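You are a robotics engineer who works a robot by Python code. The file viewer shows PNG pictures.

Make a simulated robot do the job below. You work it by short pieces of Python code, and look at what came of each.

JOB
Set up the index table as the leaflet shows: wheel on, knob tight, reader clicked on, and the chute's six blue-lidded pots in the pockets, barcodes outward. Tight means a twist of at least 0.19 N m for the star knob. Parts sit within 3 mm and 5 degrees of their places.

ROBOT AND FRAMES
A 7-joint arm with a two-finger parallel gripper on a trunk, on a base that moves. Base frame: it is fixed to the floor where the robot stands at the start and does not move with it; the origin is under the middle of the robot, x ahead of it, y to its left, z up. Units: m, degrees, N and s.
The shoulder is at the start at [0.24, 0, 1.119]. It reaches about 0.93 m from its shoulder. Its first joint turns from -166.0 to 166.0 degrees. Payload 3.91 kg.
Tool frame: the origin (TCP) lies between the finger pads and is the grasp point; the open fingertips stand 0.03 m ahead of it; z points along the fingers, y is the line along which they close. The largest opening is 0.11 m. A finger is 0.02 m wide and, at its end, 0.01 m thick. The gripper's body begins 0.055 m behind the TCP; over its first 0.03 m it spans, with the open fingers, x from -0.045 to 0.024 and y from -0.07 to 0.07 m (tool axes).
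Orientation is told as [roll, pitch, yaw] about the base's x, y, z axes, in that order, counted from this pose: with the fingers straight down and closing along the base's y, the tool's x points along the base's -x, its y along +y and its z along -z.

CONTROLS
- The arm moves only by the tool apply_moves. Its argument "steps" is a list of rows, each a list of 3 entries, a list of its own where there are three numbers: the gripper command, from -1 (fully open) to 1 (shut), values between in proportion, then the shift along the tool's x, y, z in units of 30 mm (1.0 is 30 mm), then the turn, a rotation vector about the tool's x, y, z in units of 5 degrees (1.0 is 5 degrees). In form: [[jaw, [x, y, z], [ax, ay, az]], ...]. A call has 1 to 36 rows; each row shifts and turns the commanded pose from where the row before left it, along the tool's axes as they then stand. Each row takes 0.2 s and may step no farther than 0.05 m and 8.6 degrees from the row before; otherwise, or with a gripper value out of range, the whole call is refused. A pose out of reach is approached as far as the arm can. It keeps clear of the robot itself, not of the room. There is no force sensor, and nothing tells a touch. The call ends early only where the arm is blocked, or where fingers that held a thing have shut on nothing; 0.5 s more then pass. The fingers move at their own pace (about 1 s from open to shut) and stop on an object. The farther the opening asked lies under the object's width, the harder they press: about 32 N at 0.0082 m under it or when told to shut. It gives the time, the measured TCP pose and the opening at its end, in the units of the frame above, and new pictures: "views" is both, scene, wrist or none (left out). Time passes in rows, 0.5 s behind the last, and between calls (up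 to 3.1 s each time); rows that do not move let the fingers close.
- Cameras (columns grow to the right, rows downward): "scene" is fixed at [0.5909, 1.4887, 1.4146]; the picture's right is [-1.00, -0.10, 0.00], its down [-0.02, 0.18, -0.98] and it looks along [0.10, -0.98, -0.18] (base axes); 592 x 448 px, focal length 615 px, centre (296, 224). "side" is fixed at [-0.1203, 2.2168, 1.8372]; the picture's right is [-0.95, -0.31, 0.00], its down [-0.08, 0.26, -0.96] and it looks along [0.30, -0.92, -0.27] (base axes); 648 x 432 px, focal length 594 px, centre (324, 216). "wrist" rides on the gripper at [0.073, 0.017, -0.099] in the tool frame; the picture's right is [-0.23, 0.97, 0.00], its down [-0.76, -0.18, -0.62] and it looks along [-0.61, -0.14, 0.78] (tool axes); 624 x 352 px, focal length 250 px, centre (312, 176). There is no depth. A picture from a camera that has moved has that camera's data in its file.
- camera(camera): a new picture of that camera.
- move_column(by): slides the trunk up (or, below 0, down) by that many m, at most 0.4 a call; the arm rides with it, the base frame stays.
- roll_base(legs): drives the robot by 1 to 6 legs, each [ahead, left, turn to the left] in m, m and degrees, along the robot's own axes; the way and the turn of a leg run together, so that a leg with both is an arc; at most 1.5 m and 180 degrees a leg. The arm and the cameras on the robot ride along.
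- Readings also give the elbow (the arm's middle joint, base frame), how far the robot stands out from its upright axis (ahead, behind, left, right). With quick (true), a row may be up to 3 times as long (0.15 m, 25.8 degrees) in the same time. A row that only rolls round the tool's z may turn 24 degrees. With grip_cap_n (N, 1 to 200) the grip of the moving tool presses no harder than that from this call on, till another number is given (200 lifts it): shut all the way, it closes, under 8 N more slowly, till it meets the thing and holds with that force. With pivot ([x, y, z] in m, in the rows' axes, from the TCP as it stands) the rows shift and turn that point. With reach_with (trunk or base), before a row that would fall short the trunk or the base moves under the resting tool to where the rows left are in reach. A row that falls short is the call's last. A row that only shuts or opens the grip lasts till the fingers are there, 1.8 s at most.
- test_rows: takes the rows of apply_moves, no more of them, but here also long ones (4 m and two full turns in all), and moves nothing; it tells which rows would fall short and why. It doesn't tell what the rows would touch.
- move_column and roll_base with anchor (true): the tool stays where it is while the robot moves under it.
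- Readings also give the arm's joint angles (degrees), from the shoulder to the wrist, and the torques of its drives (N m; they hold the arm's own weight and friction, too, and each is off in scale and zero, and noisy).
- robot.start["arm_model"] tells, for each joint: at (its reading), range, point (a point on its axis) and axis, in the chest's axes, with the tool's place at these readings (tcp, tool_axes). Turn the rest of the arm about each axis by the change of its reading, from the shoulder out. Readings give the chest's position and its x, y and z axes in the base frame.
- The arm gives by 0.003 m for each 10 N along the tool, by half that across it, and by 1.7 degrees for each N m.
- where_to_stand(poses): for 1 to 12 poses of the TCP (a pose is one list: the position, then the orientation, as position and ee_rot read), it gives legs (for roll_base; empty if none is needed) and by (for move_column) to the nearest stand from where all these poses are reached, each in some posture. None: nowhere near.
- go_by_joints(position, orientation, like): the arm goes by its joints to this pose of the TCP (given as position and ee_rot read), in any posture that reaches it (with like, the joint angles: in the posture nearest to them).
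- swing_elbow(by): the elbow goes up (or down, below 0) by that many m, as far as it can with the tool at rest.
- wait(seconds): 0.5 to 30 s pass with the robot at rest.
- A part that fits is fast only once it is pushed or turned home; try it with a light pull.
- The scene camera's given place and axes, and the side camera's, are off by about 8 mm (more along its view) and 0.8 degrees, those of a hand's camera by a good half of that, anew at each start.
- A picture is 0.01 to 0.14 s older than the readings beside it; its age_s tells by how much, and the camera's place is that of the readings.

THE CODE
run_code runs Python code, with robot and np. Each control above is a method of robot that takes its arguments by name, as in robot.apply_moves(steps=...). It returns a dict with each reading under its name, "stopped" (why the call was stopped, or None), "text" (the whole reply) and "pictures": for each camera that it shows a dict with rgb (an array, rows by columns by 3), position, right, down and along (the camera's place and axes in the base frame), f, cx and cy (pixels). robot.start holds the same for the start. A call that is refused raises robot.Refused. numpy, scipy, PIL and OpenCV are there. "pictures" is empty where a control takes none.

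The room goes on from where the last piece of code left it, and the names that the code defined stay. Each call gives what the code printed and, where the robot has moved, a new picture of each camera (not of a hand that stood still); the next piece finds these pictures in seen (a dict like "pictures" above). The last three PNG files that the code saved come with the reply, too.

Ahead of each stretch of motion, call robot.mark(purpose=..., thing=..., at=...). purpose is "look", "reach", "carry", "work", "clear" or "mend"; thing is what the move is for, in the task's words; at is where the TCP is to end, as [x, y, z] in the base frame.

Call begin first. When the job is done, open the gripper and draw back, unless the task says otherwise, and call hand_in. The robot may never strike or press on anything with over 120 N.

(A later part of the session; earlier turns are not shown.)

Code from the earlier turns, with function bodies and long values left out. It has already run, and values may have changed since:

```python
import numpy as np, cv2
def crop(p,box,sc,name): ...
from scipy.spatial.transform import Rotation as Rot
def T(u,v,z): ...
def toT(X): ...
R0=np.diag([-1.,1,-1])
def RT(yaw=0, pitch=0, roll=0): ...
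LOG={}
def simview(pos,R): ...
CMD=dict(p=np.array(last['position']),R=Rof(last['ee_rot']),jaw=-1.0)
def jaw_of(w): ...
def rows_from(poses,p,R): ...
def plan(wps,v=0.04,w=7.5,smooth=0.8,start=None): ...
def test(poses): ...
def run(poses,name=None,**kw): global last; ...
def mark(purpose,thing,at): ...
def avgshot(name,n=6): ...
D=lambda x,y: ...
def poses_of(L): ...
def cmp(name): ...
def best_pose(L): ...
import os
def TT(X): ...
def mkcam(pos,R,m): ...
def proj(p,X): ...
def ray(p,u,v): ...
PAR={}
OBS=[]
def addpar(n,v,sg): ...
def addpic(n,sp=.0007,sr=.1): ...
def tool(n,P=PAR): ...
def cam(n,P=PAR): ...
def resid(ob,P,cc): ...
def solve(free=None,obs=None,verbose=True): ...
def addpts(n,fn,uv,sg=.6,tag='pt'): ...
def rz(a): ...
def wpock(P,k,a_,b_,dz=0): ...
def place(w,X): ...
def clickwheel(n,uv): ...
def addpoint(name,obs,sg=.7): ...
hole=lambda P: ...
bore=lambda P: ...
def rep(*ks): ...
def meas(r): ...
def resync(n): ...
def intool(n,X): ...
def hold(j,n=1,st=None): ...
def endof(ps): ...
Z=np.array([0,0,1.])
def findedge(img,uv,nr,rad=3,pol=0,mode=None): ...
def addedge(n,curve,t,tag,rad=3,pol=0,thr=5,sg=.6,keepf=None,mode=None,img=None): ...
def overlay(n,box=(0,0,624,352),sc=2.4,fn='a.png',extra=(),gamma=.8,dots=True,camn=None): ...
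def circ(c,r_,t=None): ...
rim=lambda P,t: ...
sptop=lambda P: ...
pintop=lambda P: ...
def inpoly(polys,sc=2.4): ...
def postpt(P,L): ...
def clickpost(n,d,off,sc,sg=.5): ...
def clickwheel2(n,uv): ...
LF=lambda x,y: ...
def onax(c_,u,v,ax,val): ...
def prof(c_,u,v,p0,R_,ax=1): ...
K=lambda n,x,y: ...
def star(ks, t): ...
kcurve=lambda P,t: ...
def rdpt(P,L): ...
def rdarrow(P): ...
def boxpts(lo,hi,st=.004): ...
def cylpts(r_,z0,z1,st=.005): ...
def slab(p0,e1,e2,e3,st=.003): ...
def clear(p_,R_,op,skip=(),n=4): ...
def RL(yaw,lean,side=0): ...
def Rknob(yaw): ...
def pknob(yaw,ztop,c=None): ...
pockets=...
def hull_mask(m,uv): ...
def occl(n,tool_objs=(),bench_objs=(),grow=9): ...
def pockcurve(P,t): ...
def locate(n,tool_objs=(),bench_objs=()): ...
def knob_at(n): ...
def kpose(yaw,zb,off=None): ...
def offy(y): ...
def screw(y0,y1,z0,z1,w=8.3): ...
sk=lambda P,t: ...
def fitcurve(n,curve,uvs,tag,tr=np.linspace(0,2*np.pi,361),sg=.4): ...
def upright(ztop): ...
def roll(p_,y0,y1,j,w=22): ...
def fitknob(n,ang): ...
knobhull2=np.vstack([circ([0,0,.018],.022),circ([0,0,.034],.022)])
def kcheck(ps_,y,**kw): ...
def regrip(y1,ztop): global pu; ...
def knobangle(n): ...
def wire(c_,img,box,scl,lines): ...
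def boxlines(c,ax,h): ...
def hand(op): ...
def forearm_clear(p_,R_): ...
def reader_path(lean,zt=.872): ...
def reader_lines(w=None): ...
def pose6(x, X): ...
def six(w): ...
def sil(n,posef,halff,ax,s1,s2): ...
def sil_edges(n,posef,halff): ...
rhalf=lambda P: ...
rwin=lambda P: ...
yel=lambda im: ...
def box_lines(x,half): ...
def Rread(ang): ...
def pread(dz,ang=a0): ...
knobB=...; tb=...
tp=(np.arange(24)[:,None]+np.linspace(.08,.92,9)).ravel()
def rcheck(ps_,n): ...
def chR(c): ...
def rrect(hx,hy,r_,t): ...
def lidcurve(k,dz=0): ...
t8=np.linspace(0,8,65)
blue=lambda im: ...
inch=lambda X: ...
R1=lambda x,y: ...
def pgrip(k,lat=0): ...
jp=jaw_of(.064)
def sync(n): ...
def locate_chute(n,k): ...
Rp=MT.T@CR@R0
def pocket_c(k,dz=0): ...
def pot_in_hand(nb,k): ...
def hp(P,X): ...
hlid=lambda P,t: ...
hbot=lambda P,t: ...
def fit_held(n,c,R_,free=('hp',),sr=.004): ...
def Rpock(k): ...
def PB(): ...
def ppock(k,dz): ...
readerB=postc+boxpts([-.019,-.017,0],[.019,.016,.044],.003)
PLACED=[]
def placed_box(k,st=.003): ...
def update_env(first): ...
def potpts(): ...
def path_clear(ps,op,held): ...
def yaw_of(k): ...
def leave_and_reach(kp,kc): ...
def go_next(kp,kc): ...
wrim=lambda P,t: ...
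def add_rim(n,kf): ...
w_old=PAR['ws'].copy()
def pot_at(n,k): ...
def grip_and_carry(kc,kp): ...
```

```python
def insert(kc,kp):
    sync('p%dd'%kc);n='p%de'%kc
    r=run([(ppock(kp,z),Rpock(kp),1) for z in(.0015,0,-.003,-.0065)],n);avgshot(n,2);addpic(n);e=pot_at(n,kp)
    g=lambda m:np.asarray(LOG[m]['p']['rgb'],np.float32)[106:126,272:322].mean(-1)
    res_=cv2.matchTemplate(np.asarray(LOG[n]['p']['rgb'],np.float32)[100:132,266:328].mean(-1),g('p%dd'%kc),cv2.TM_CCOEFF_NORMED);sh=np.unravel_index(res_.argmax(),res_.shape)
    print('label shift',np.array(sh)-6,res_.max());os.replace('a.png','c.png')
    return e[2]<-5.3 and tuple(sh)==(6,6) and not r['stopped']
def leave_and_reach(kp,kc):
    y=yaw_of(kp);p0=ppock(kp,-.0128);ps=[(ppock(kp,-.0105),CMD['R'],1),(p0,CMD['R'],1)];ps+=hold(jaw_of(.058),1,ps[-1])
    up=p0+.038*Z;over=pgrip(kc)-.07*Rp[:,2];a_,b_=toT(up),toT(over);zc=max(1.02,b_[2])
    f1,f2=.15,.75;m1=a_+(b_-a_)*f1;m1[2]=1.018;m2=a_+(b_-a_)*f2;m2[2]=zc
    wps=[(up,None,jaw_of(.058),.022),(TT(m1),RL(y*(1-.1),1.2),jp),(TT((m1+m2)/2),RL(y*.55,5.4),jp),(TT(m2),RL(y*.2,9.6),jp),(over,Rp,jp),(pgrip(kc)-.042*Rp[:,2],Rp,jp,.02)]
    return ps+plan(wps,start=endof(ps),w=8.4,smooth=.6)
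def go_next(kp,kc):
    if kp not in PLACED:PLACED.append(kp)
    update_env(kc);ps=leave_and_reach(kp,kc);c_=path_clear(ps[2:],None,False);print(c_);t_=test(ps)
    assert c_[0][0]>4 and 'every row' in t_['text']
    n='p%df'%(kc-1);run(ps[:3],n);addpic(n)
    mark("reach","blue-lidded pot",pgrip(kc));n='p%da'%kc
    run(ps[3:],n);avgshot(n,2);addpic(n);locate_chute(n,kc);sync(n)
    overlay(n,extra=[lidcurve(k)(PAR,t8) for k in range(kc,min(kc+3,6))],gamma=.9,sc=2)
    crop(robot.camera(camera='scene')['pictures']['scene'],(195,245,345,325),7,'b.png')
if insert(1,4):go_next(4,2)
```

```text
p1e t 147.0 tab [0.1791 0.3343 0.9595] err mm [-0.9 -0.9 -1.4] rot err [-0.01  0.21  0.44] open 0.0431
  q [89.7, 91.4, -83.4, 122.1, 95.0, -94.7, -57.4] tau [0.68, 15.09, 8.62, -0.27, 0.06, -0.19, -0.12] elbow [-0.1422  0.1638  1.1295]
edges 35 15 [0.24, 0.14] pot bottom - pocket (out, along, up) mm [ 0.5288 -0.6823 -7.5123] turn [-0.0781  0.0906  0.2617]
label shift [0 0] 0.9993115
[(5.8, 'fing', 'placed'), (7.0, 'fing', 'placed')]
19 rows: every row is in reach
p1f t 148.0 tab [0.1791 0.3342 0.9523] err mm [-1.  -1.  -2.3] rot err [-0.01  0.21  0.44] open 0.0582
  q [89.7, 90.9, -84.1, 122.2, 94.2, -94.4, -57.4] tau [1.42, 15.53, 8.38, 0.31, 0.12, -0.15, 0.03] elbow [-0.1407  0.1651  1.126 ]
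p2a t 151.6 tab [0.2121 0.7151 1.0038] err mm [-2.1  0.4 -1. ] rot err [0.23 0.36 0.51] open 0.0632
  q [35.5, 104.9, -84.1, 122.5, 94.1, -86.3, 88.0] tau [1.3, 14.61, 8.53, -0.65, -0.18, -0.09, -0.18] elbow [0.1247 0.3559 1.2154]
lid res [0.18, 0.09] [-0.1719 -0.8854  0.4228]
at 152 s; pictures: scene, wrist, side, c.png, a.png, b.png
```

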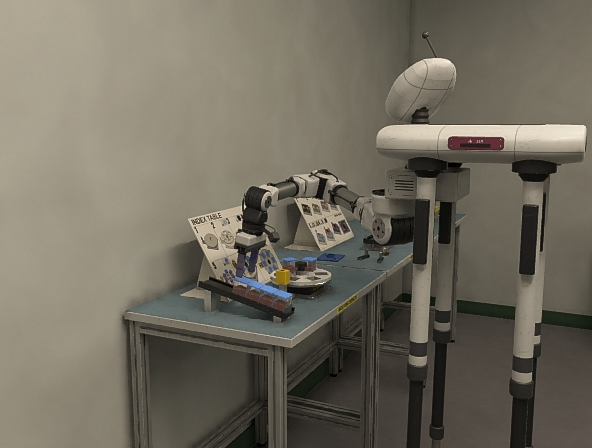

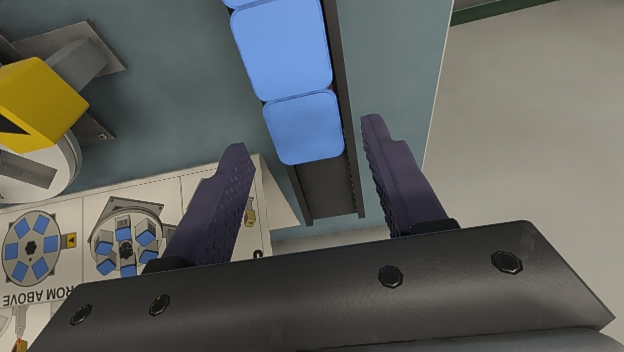

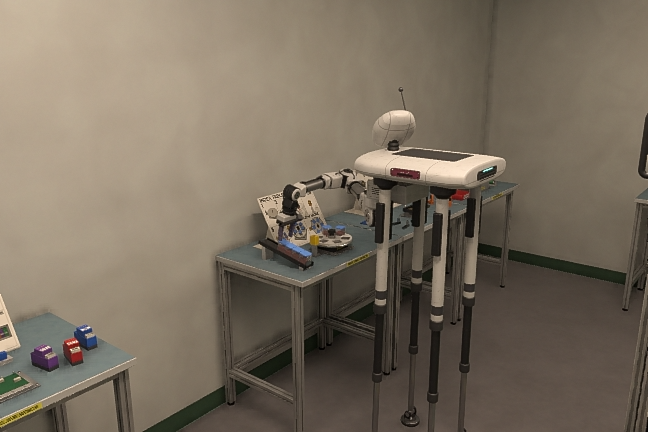

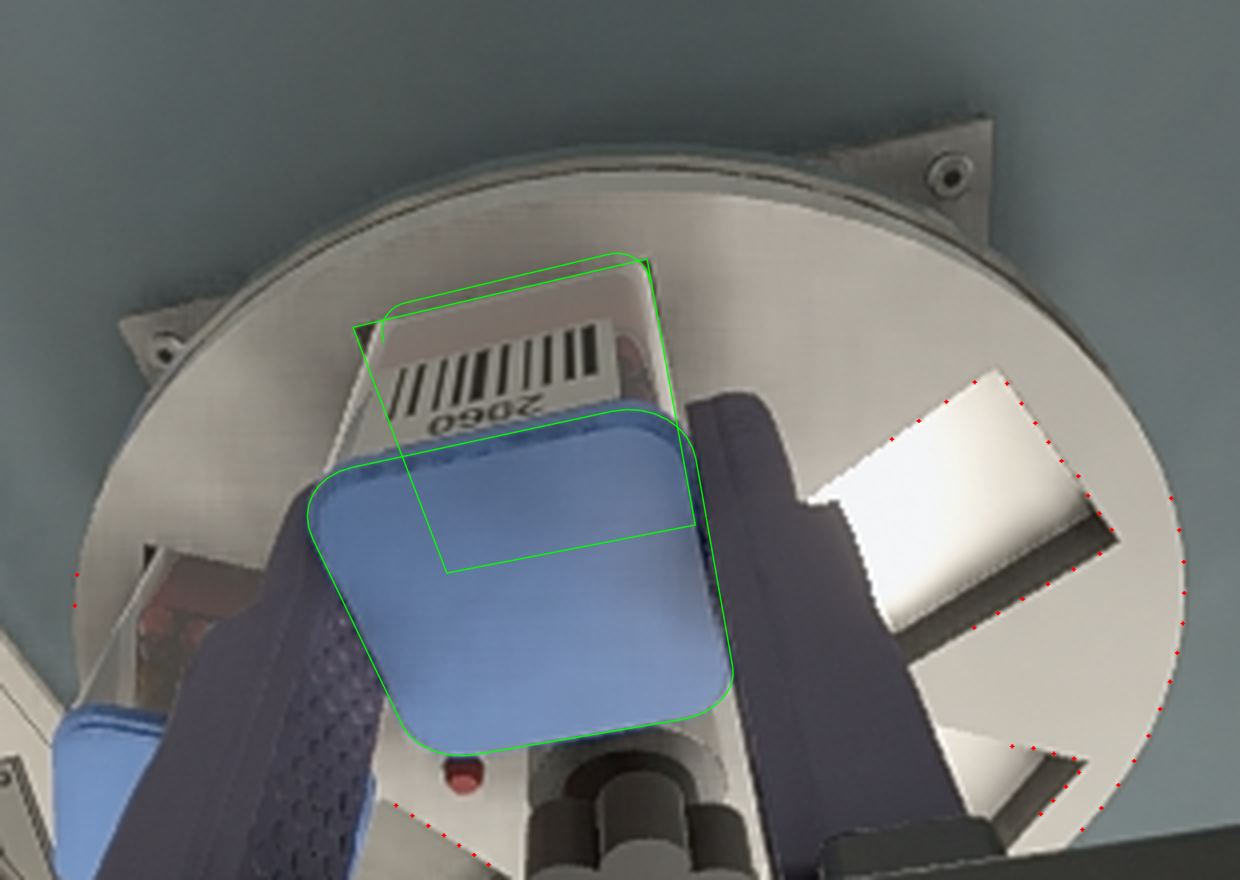

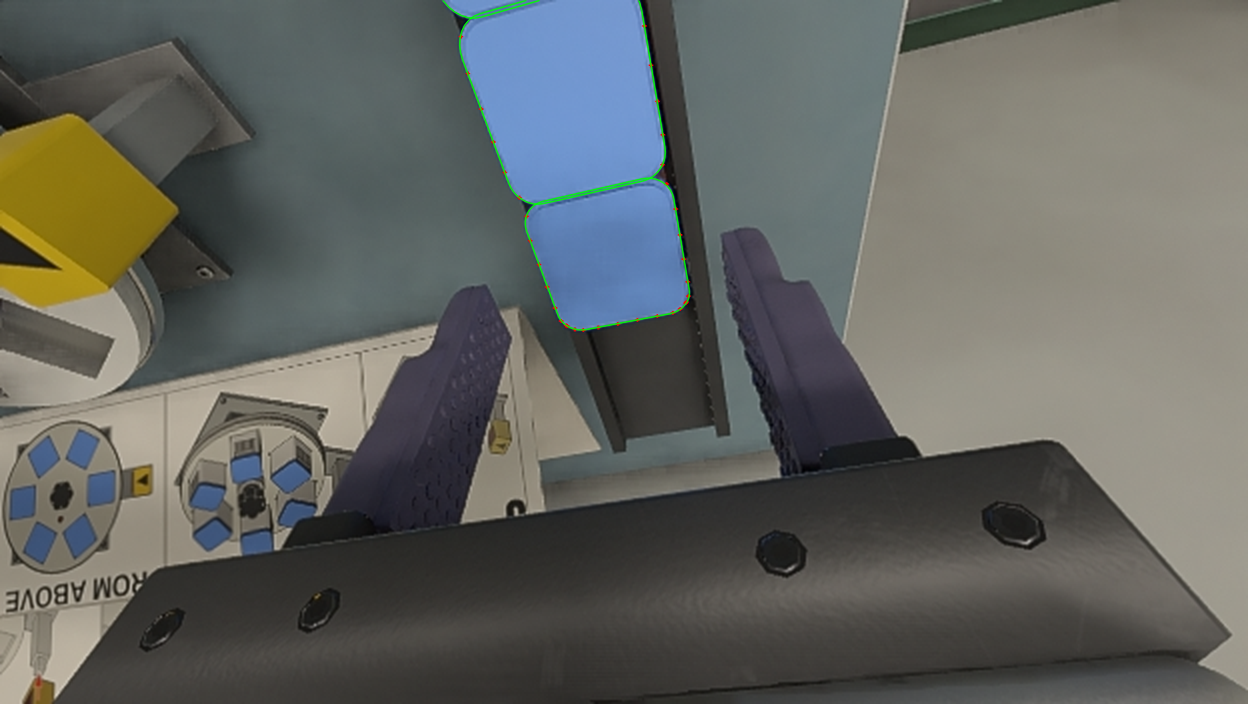

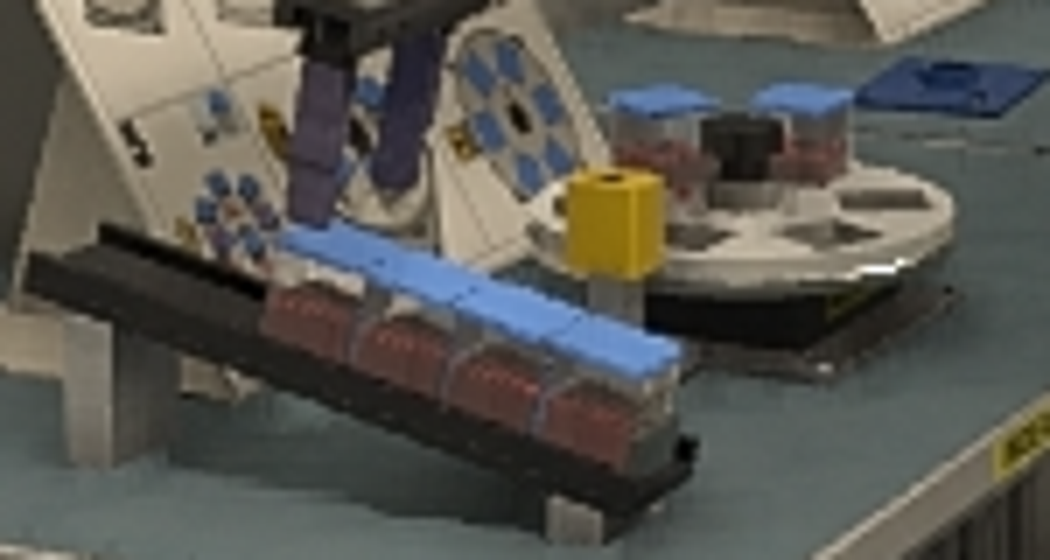

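```python
def grip_and_carry(kc,kp):
    ps=plan([(pgrip(kc),Rp,jaw_of(.056),.018)],smooth=.5);ps+=hold(1,1,ps[-1]);nb='p%db'%kc
    r=run(ps,nb);addpic(nb);assert .040<r['opening']<.046 and not r['stopped']
    return carry(kc,kp)
def carry(kc,kp):
    c,R_=pot_in_hand('p%db'%kc,kc);PAR['hp']=np.r_[c[0],0,c[2],0,Rot.from_matrix(R_@R0.T).as_rotvec()[1],0];update_env(kc+1)
    y=yaw_of(kp);up=pgrip(kc)-.058*Rp[:,2]-.008*Rp[:,0];over=ppock(kp,.056);a_,b_=toT(up),toT(over)
    m1=a_+(b_-a_)*.25;m1[2]=max(a_[2],1.036);m2=a_+(b_-a_)*.88;m2[2]=1.04
    wps=[(pgrip(kc)-.008*Rp[:,2]-.003*Rp[:,0],None,1,.012),(up,None,1,.03),(TT(m1),RL(y*.2,9.6),1),(TT((m1+m2)/2),RL(y*.55,5),1),(TT(m2),RL(y*.92,1),1),(over,Rpock(kp),1,.03),(ppock(kp,.012),None,1,.02),(ppock(kp,.003),None,1,.009)]
    ps=plan(wps,w=8.4,smooth=.6);c_=path_clear(ps[4:],.043,True);print(c_);t_=test(ps)
    assert c_[0][0]>6 and 'every row' in t_['text']
    mark("carry","blue-lidded pot",ppock(kp,-.012));n='p%dd'%kc
    r=run(ps,n);avgshot(n,4);addpic(n);fit_held(n,c,R_);return pot_at(n,kp)
e=grip_and_carry(2,3)
```

```text
p2b t 154.0 tab [0.2229 0.7152 0.9637] err mm [-0.1 -0.3 -0. ] rot err [-0.19 -0.23 -0.43] open 0.0428
  q [34.4, 102.6, -89.7, 122.3, 88.5, -83.4, 89.5] tau [0.96, 14.97, 8.89, -1.05, -0.17, -0.19, 0.03] elbow [0.1328 0.3599 1.1966]
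at grip: lid centre in tool [ 0.2192 -0.2019  6.629 ] turn [-0.1881  0.248  -0.362 ] [0.2, 0.1]
[(8.8, 'pot', 'placed'), (13.4, 'fing', 'placed'), (13.4, 'fing', 'placed'), (20.3, 'pot', 'reader')]
17 rows: every row is in reach
p2d t 157.7 tab [0.117  0.37   0.9716] err mm [-1.9  0.5  0.1] rot err [ 0.03 -0.15 -0.66] open 0.0428
  q [96.2, 92.7, -80.4, 135.4, 98.7, -94.4, 10.6] tau [0.42, 13.6, 7.99, -0.01, -0.03, -0.15, -0.01] elbow [-0.1808  0.1668  1.1401]
held [0.4137 0.2731 6.5084] [0.1008 0.1198 0.0033] body [21.1989 20.7282 51.7587  5.166 ] bottom [ 0.5219  0.182  58.2669] [0.47, 0.25]
edges 30 16 [0.09, 0.1] pot bottom - pocket (out, along, up) mm [ 1.2266 -2.3967  3.3818] turn [ 0.0874 -0.268  -0.6074]
at 158 s; pictures: scene, wrist, side, a.png
```

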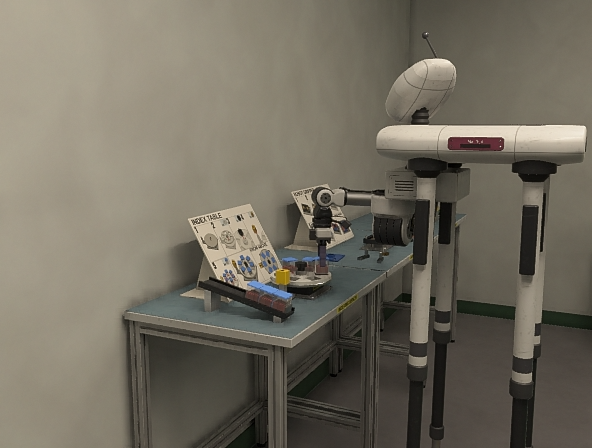

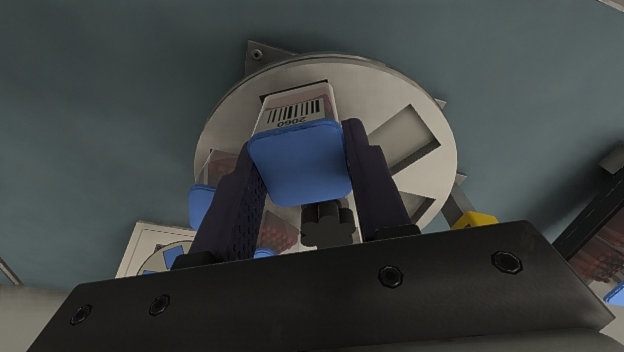

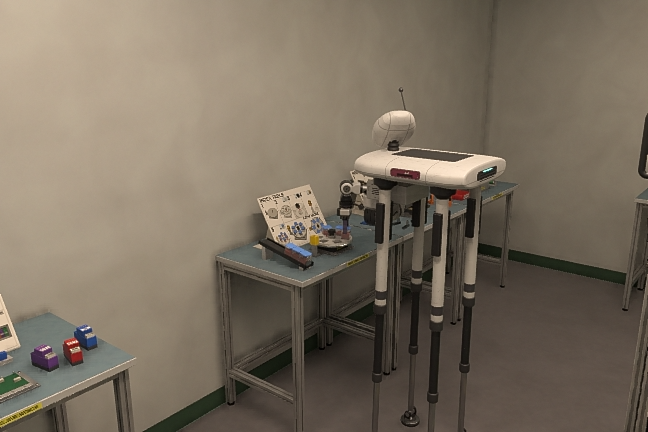

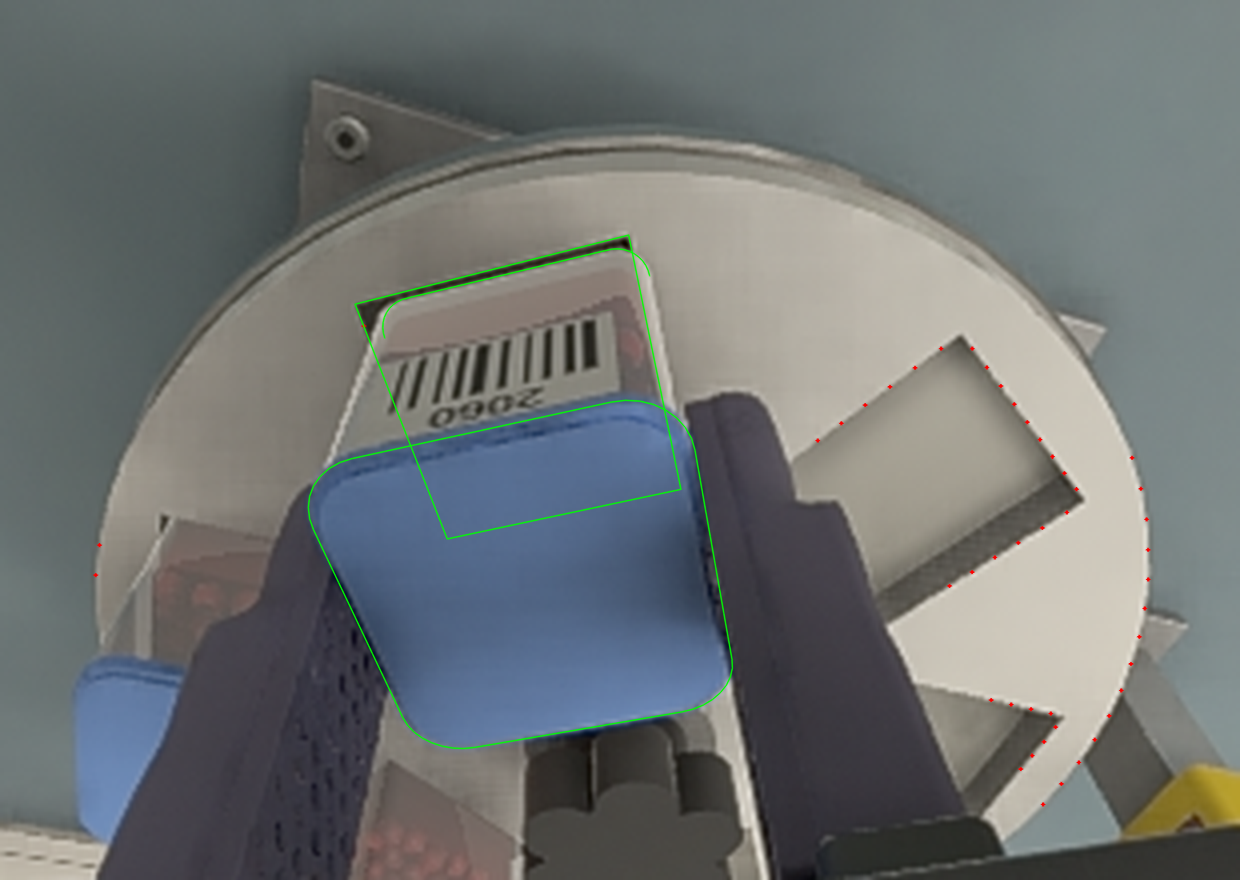

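```python
if insert(2,3):go_next(3,3)
```

```text
p2e t 158.9 tab [0.1191 0.3699 0.9608] err mm [-0.2 -0.3 -1.1] rot err [-0.04  0.22  0.44] open 0.0428
  q [95.7, 92.0, -82.2, 135.0, 97.0, -94.2, 9.5] tau [0.48, 13.04, 8.14, -0.06, 0.06, -0.09, -0.1] elbow [-0.1749  0.1651  1.1349]
edges 29 15 [0.08, 0.09] pot bottom - pocket (out, along, up) mm [ 0.1862  0.4315 -7.1265] turn [-0.0074  0.2324  0.3739]
label shift [0 0] 0.99411917
[(5.3, 'fing', 'placed'), (6.7, 'fing', 'placed')]
17 rows: every row is in reach
p2f t 160.0 tab [0.1203 0.3703 0.9549] err mm [ 1.1 -0.4 -0.7] rot err [-0.04  0.22  0.44] open 0.0579
  q [95.7, 91.6, -83.0, 135.1, 96.1, -93.9, 9.5] tau [1.26, 13.97, 8.2, -0.57, 0.18, -0.25, -0.11] elbow [-0.1767  0.1635  1.1317]
p3a t 163.2 tab [0.1677 0.7149 0.9938] err mm [-2.   0.3 -1.5] rot err [-0.2   0.3   0.33] open 0.0637
  q [35.8, 105.7, -83.9, 130.0, 94.1, -85.8, 95.3] tau [1.41, 14.14, 8.01, -1.23, -0.14, -0.1, -0.08] elbow [0.121  0.3525 1.2193]
lid res [0.17, 0.09] [ 0.3573 -0.3343  0.5292]
at 163 s; pictures: scene, wrist, side, c.png, a.png, b.png
```

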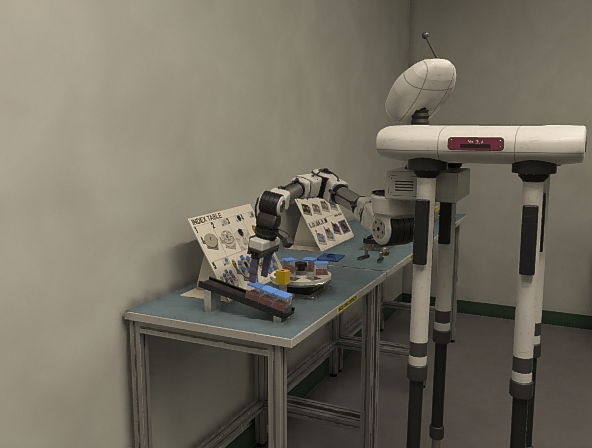

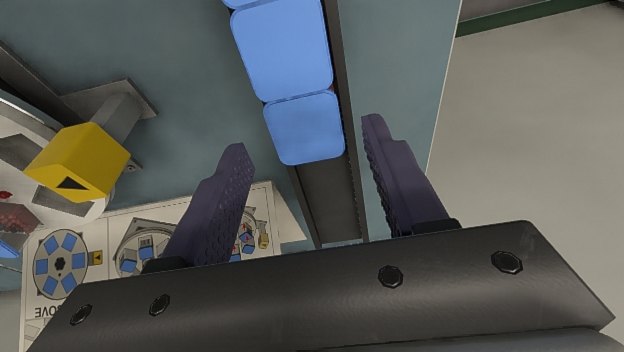

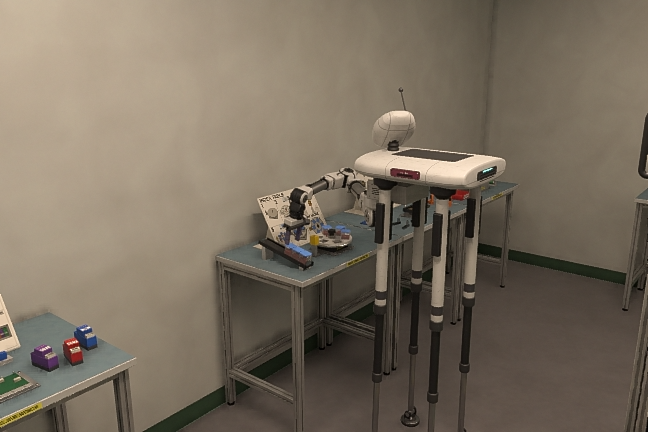

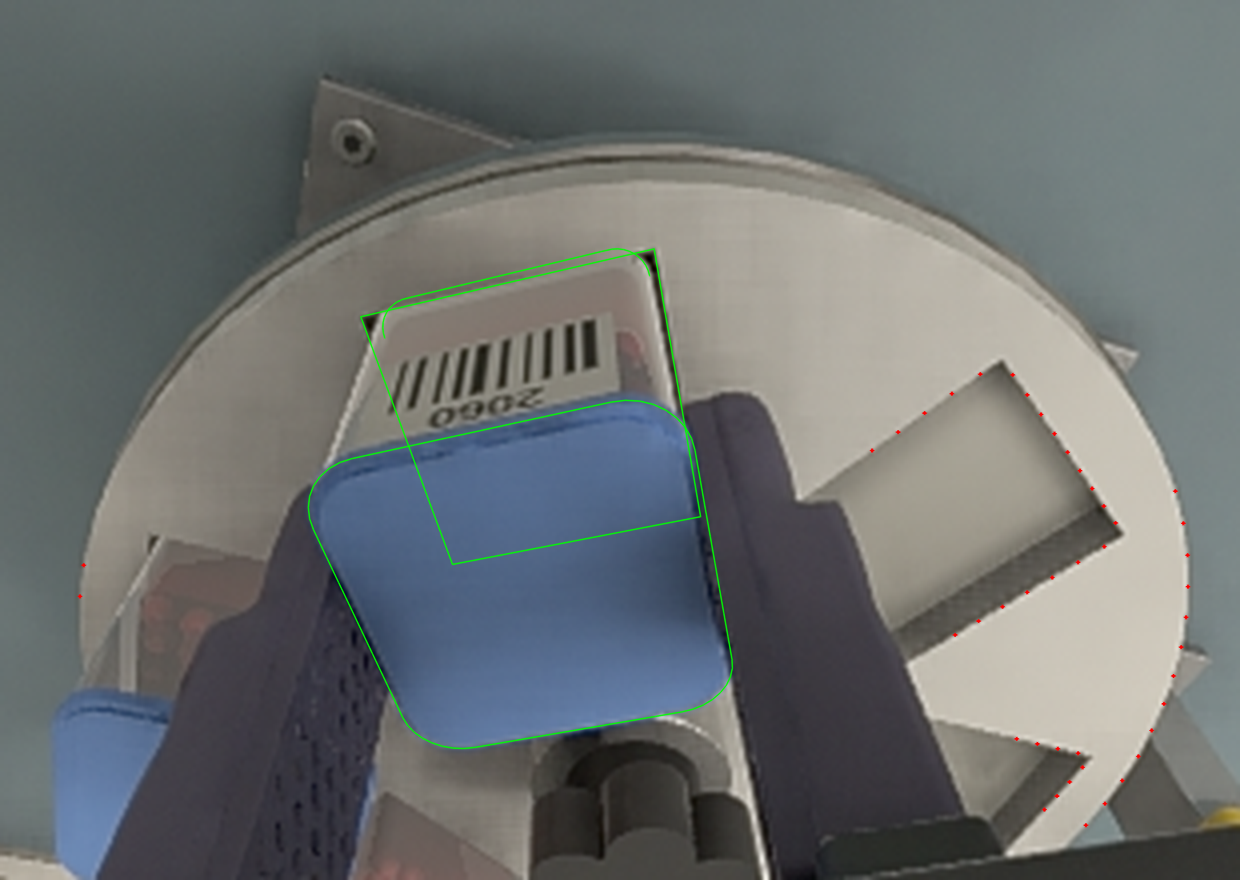

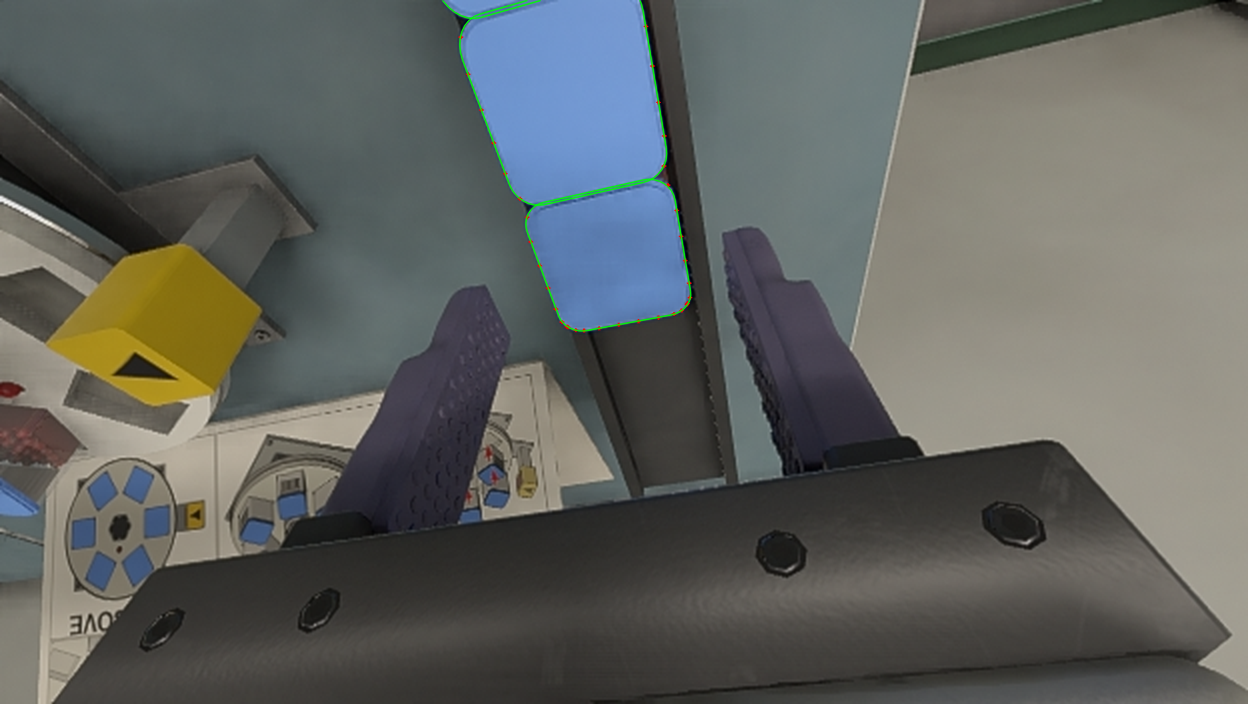

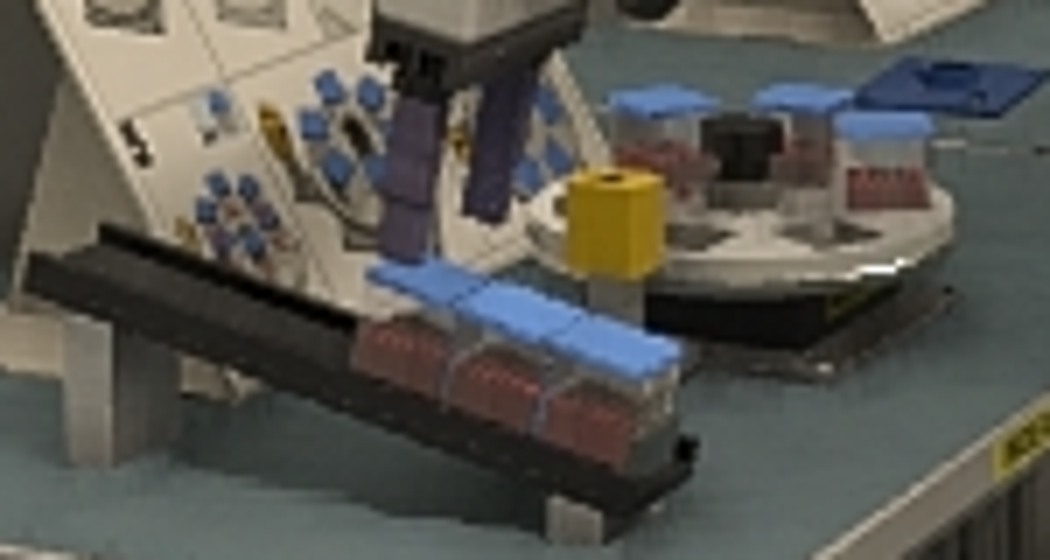

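```python
e=grip_and_carry(3,2)
```

```text
p3b t 165.8 tab [0.1779 0.7156 0.9538] err mm [-0.5  0.4 -0.4] rot err [-0.22 -0.33 -0.13] open 0.043
  q [35.0, 102.8, -89.9, 129.8, 87.7, -83.2, 96.2] tau [1.33, 14.02, 7.86, 0.02, -0.12, -0.28, -0.05] elbow [0.1269 0.3588 1.197 ]
at grip: lid centre in tool [0.5355 0.8366 6.1689] turn [-0.0747  0.2416  0.0259] [0.67, 0.49]
[(8.8, 'pot', 'placed'), (13.1, 'fing', 'placed'), (13.1, 'fing', 'placed'), (25.1, 'pot', 'reader')]
15 rows: every row is in reach
p3d t 169.0 tab [0.1194 0.4398 0.9705] err mm [ 0.6 -0.3 -0.6] rot err [-0.04 -0.04 -0.06] open 0.0428
  q [86.7, 93.5, -80.3, 139.6, 99.4, -93.5, 83.7] tau [1.13, 13.05, 8.07, -0.53, 0.05, -0.12, -0.02] elbow [-0.12    0.1707  1.1458]
held [2.0316 0.4858 4.7423] [0.0575 0.8308 0.022 ] body [21.1989 20.7282 51.7587  5.166 ] bottom [ 2.782   0.434  56.4956] [0.76, 0.65]
edges 31 16 [0.07, 0.17] pot bottom - pocket (out, along, up) mm [ 2.1027 -0.5647  3.0092] turn [ 0.4768  0.3309 -0.0755]
at 169 s; pictures: scene, wrist, side, a.png
```

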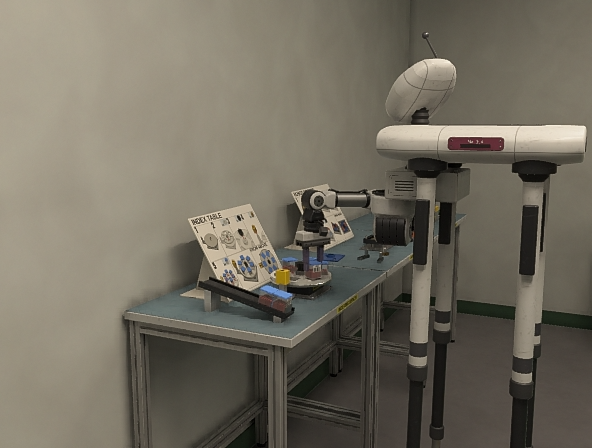

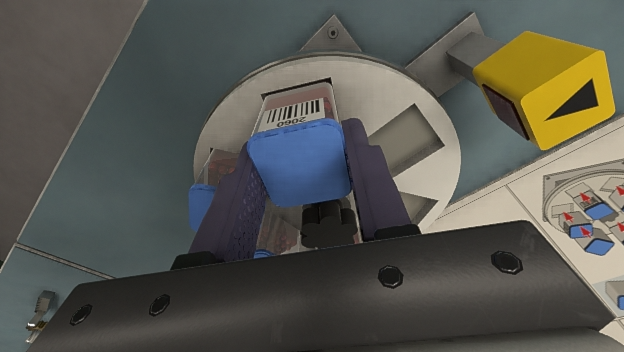

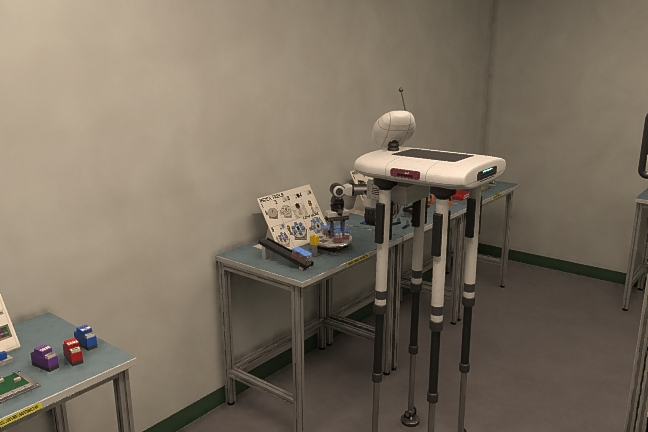

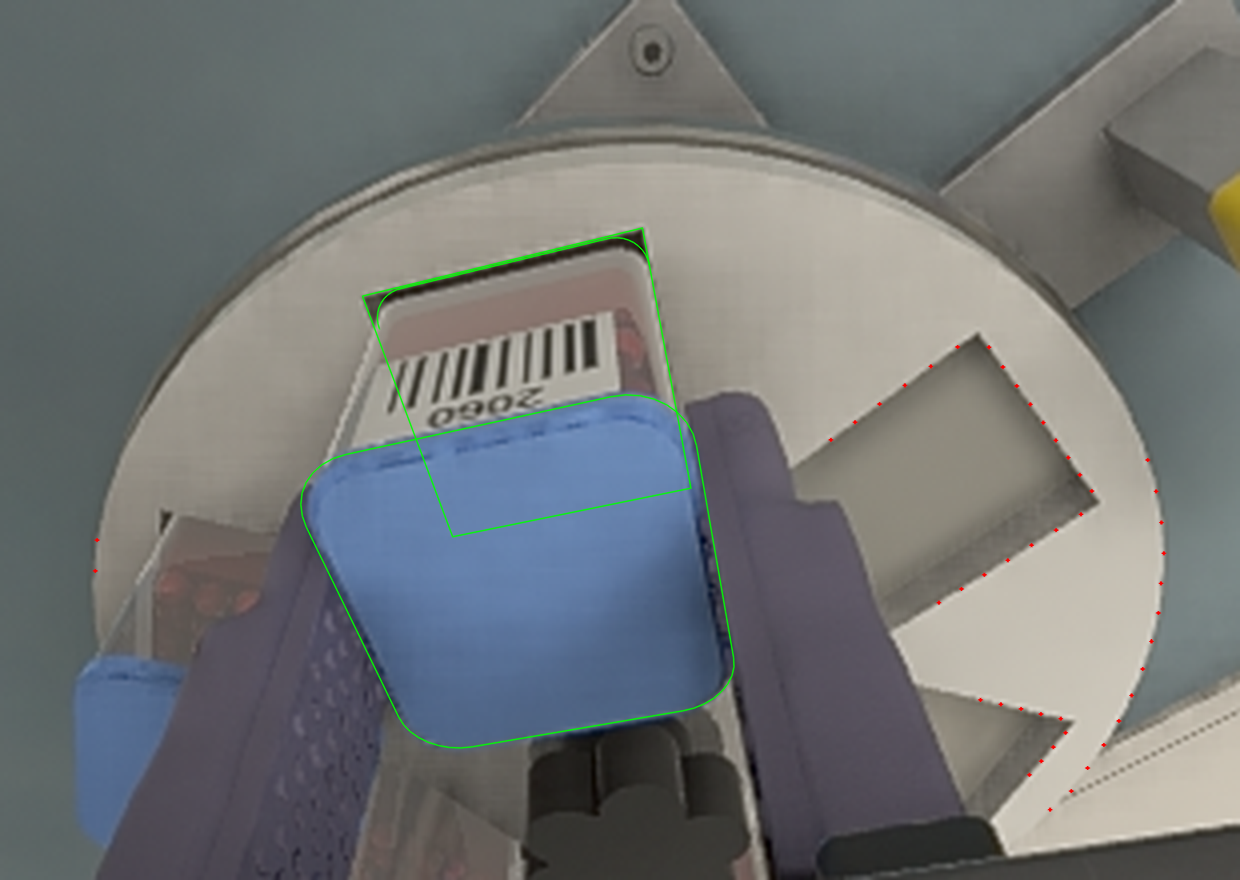

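```python
HP2=np.r_[np.array([0.4137,0.2731,6.5084])*1e-3,np.radians([0.1008,0.1198,0.0033])]
def shift(n,ref,box,m=5):
    g=lambda q:cv2.resize(np.asarray(LOG[q]['p']['rgb'],np.float32).mean(-1),None,fx=8,fy=8,interpolation=cv2.INTER_CUBIC)
    x0,y0,x1,y1=[8*v for v in box];res_=cv2.matchTemplate(g(n)[y0-8*m:y1+8*m,x0-8*m:x1+8*m],g(ref)[y0:y1,x0:x1],cv2.TM_CCOEFF_NORMED)
    i,j=np.unravel_index(res_.argmax(),res_.shape);return np.array([j,i])/8-m,res_.max()
LAB=np.array([[-.0215,0,-.024]])
def fit_held(n,c,R_):
    addpar('hp',np.r_[c[0],.0002,c[2],0,Rot.from_matrix(R_@R0.T).as_rotvec()[1],0],[.001,.0002,.0003,.002,.003,.002])
    sh,q=shift(n,'p2d',(274,108,318,122));uv=proj(cam('tool'),hp({'hp':HP2},LAB))+sh
    lab=('tool',lambda P:hp(P,LAB),uv,None,.08,'lab');solve(['hp'],[lab],verbose=False)
    addedge('tool',hlid,np.linspace(6.5,8.5,10),'hlid',rad=1.5,thr=3,sg=.6,img=n);ob=[o_ for o_ in OBS if o_[5]=='hlid']+[lab];solve(['hp'],ob,verbose=False)
    print('label',sh,round(q,3),'held',PAR['hp'][:3]*1e3,np.degrees(PAR['hp'][3:]),'bottom',PB()*1e3,[round(float(np.std(resid(o_,PAR,{}))),2) for o_ in ob]);OBS[:]=[o_ for o_ in OBS if o_[5]!='hlid']
for kc in(0,1,3):fit_held('p%dd'%kc,*pot_in_hand('p%db'%kc,kc))
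e=pot_at('p3d',2)
```

```text
at grip: lid centre in tool [-0.2057  0.4702  7.0422] turn [ 0.1991  0.1974 -0.3271] [0.28, 0.11]
label [0.25  0.625] 0.978 held [-0.1178  0.1966  6.8962] [-0.0027  0.1845  0.0048] bottom [ 0.0488  0.0995 58.6546] [0.21, 0.01]
at grip: lid centre in tool [-0.1683 -0.4652  5.6093] turn [ 0.1326  0.3433 -0.2292] [0.42, 0.14]
label [-0.125  1.625] 0.978 held [-0.0563  0.1308  5.5166] [ 0.0073  0.3436 -0.0088] bottom [ 0.2541  0.0621 57.2744] [0.11, 0.0]
at grip: lid centre in tool [0.5316 0.8323 6.1732] turn [-0.0744  0.2419  0.0259] [0.67, 0.49]
label [-0.125 -0.125] 0.99 held [0.6412 0.2583 6.0647] [-0.0034  0.2191  0.0152] bottom [ 0.8392  0.1307 57.823 ] [0.25, 0.01]
edges 32 16 [0.08, 0.17] pot bottom - pocket (out, along, up) mm [ 0.1863 -0.4774  1.6895] turn [ 0.0099 -0.072  -0.0836]
at 169 s; pictures: a.png
```

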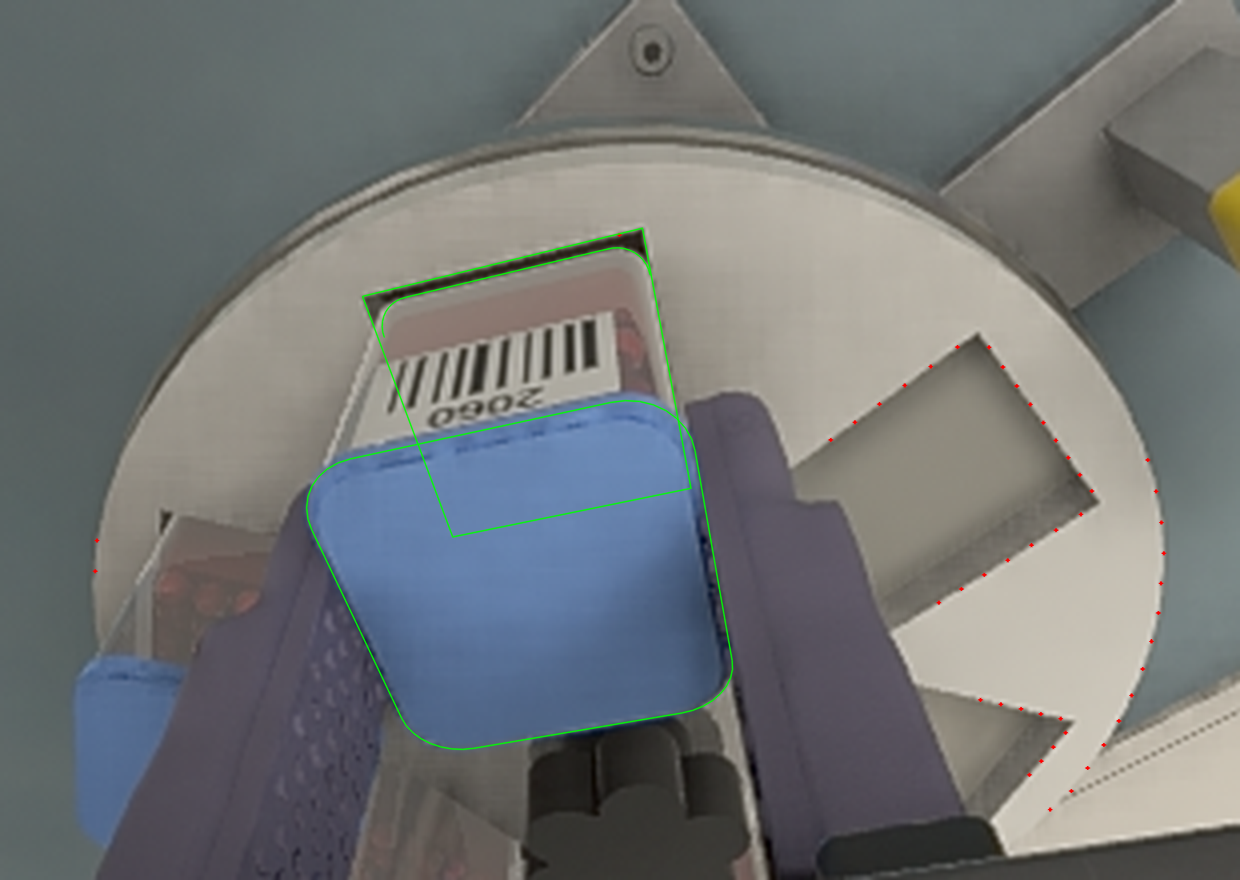

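```python
if insert(3,2):go_next(2,4)
```

```text
p3e t 170.2 tab [0.1171 0.4387 0.9602] err mm [-1.9 -0.3 -1.3] rot err [-0.14 -0.12 -0.06] open 0.0428
  q [87.0, 92.8, -81.7, 140.1, 97.9, -93.0, 83.7] tau [1.37, 12.6, 7.14, -0.86, 0.15, -0.23, -0.12] elbow [-0.121   0.1702  1.1417]
edges 31 14 [0.09, 0.31] pot bottom - pocket (out, along, up) mm [ 0.6792  0.4019 -7.1441] turn [-0.0181 -0.148  -0.0816]
label shift [0 0] 0.999069
[(5.1, 'fing', 'placed'), (6.7, 'fing', 'placed')]
15 rows: every row is in reach
p3f t 171.1 tab [0.1164 0.4391 0.9549] err mm [-2.4  0.3 -0.3] rot err [-0.14 -0.12 -0.06] open 0.0578
  q [87.0, 92.4, -82.7, 140.2, 96.9, -92.7, 83.7] tau [0.7, 13.14, 7.4, -0.27, 0.08, -0.1, -0.05] elbow [-0.1224  0.17    1.1391]
p4a t 173.9 tab [0.1252 0.7155 0.986 ] err mm [0.  0.4 0.2] rot err [-0.25 -0.1  -0.05] open 0.0637
  q [35.2, 106.1, -83.7, 136.9, 93.7, -85.3, 103.3] tau [0.41, 13.12, 7.21, -1.12, -0.12, -0.16, -0.08] elbow [0.1221 0.3571 1.2217]
lid res [0.19, 0.4] [ 0.7114 -0.6285  0.4161]
at 174 s; pictures: scene, wrist, side, c.png, a.png, b.png
```

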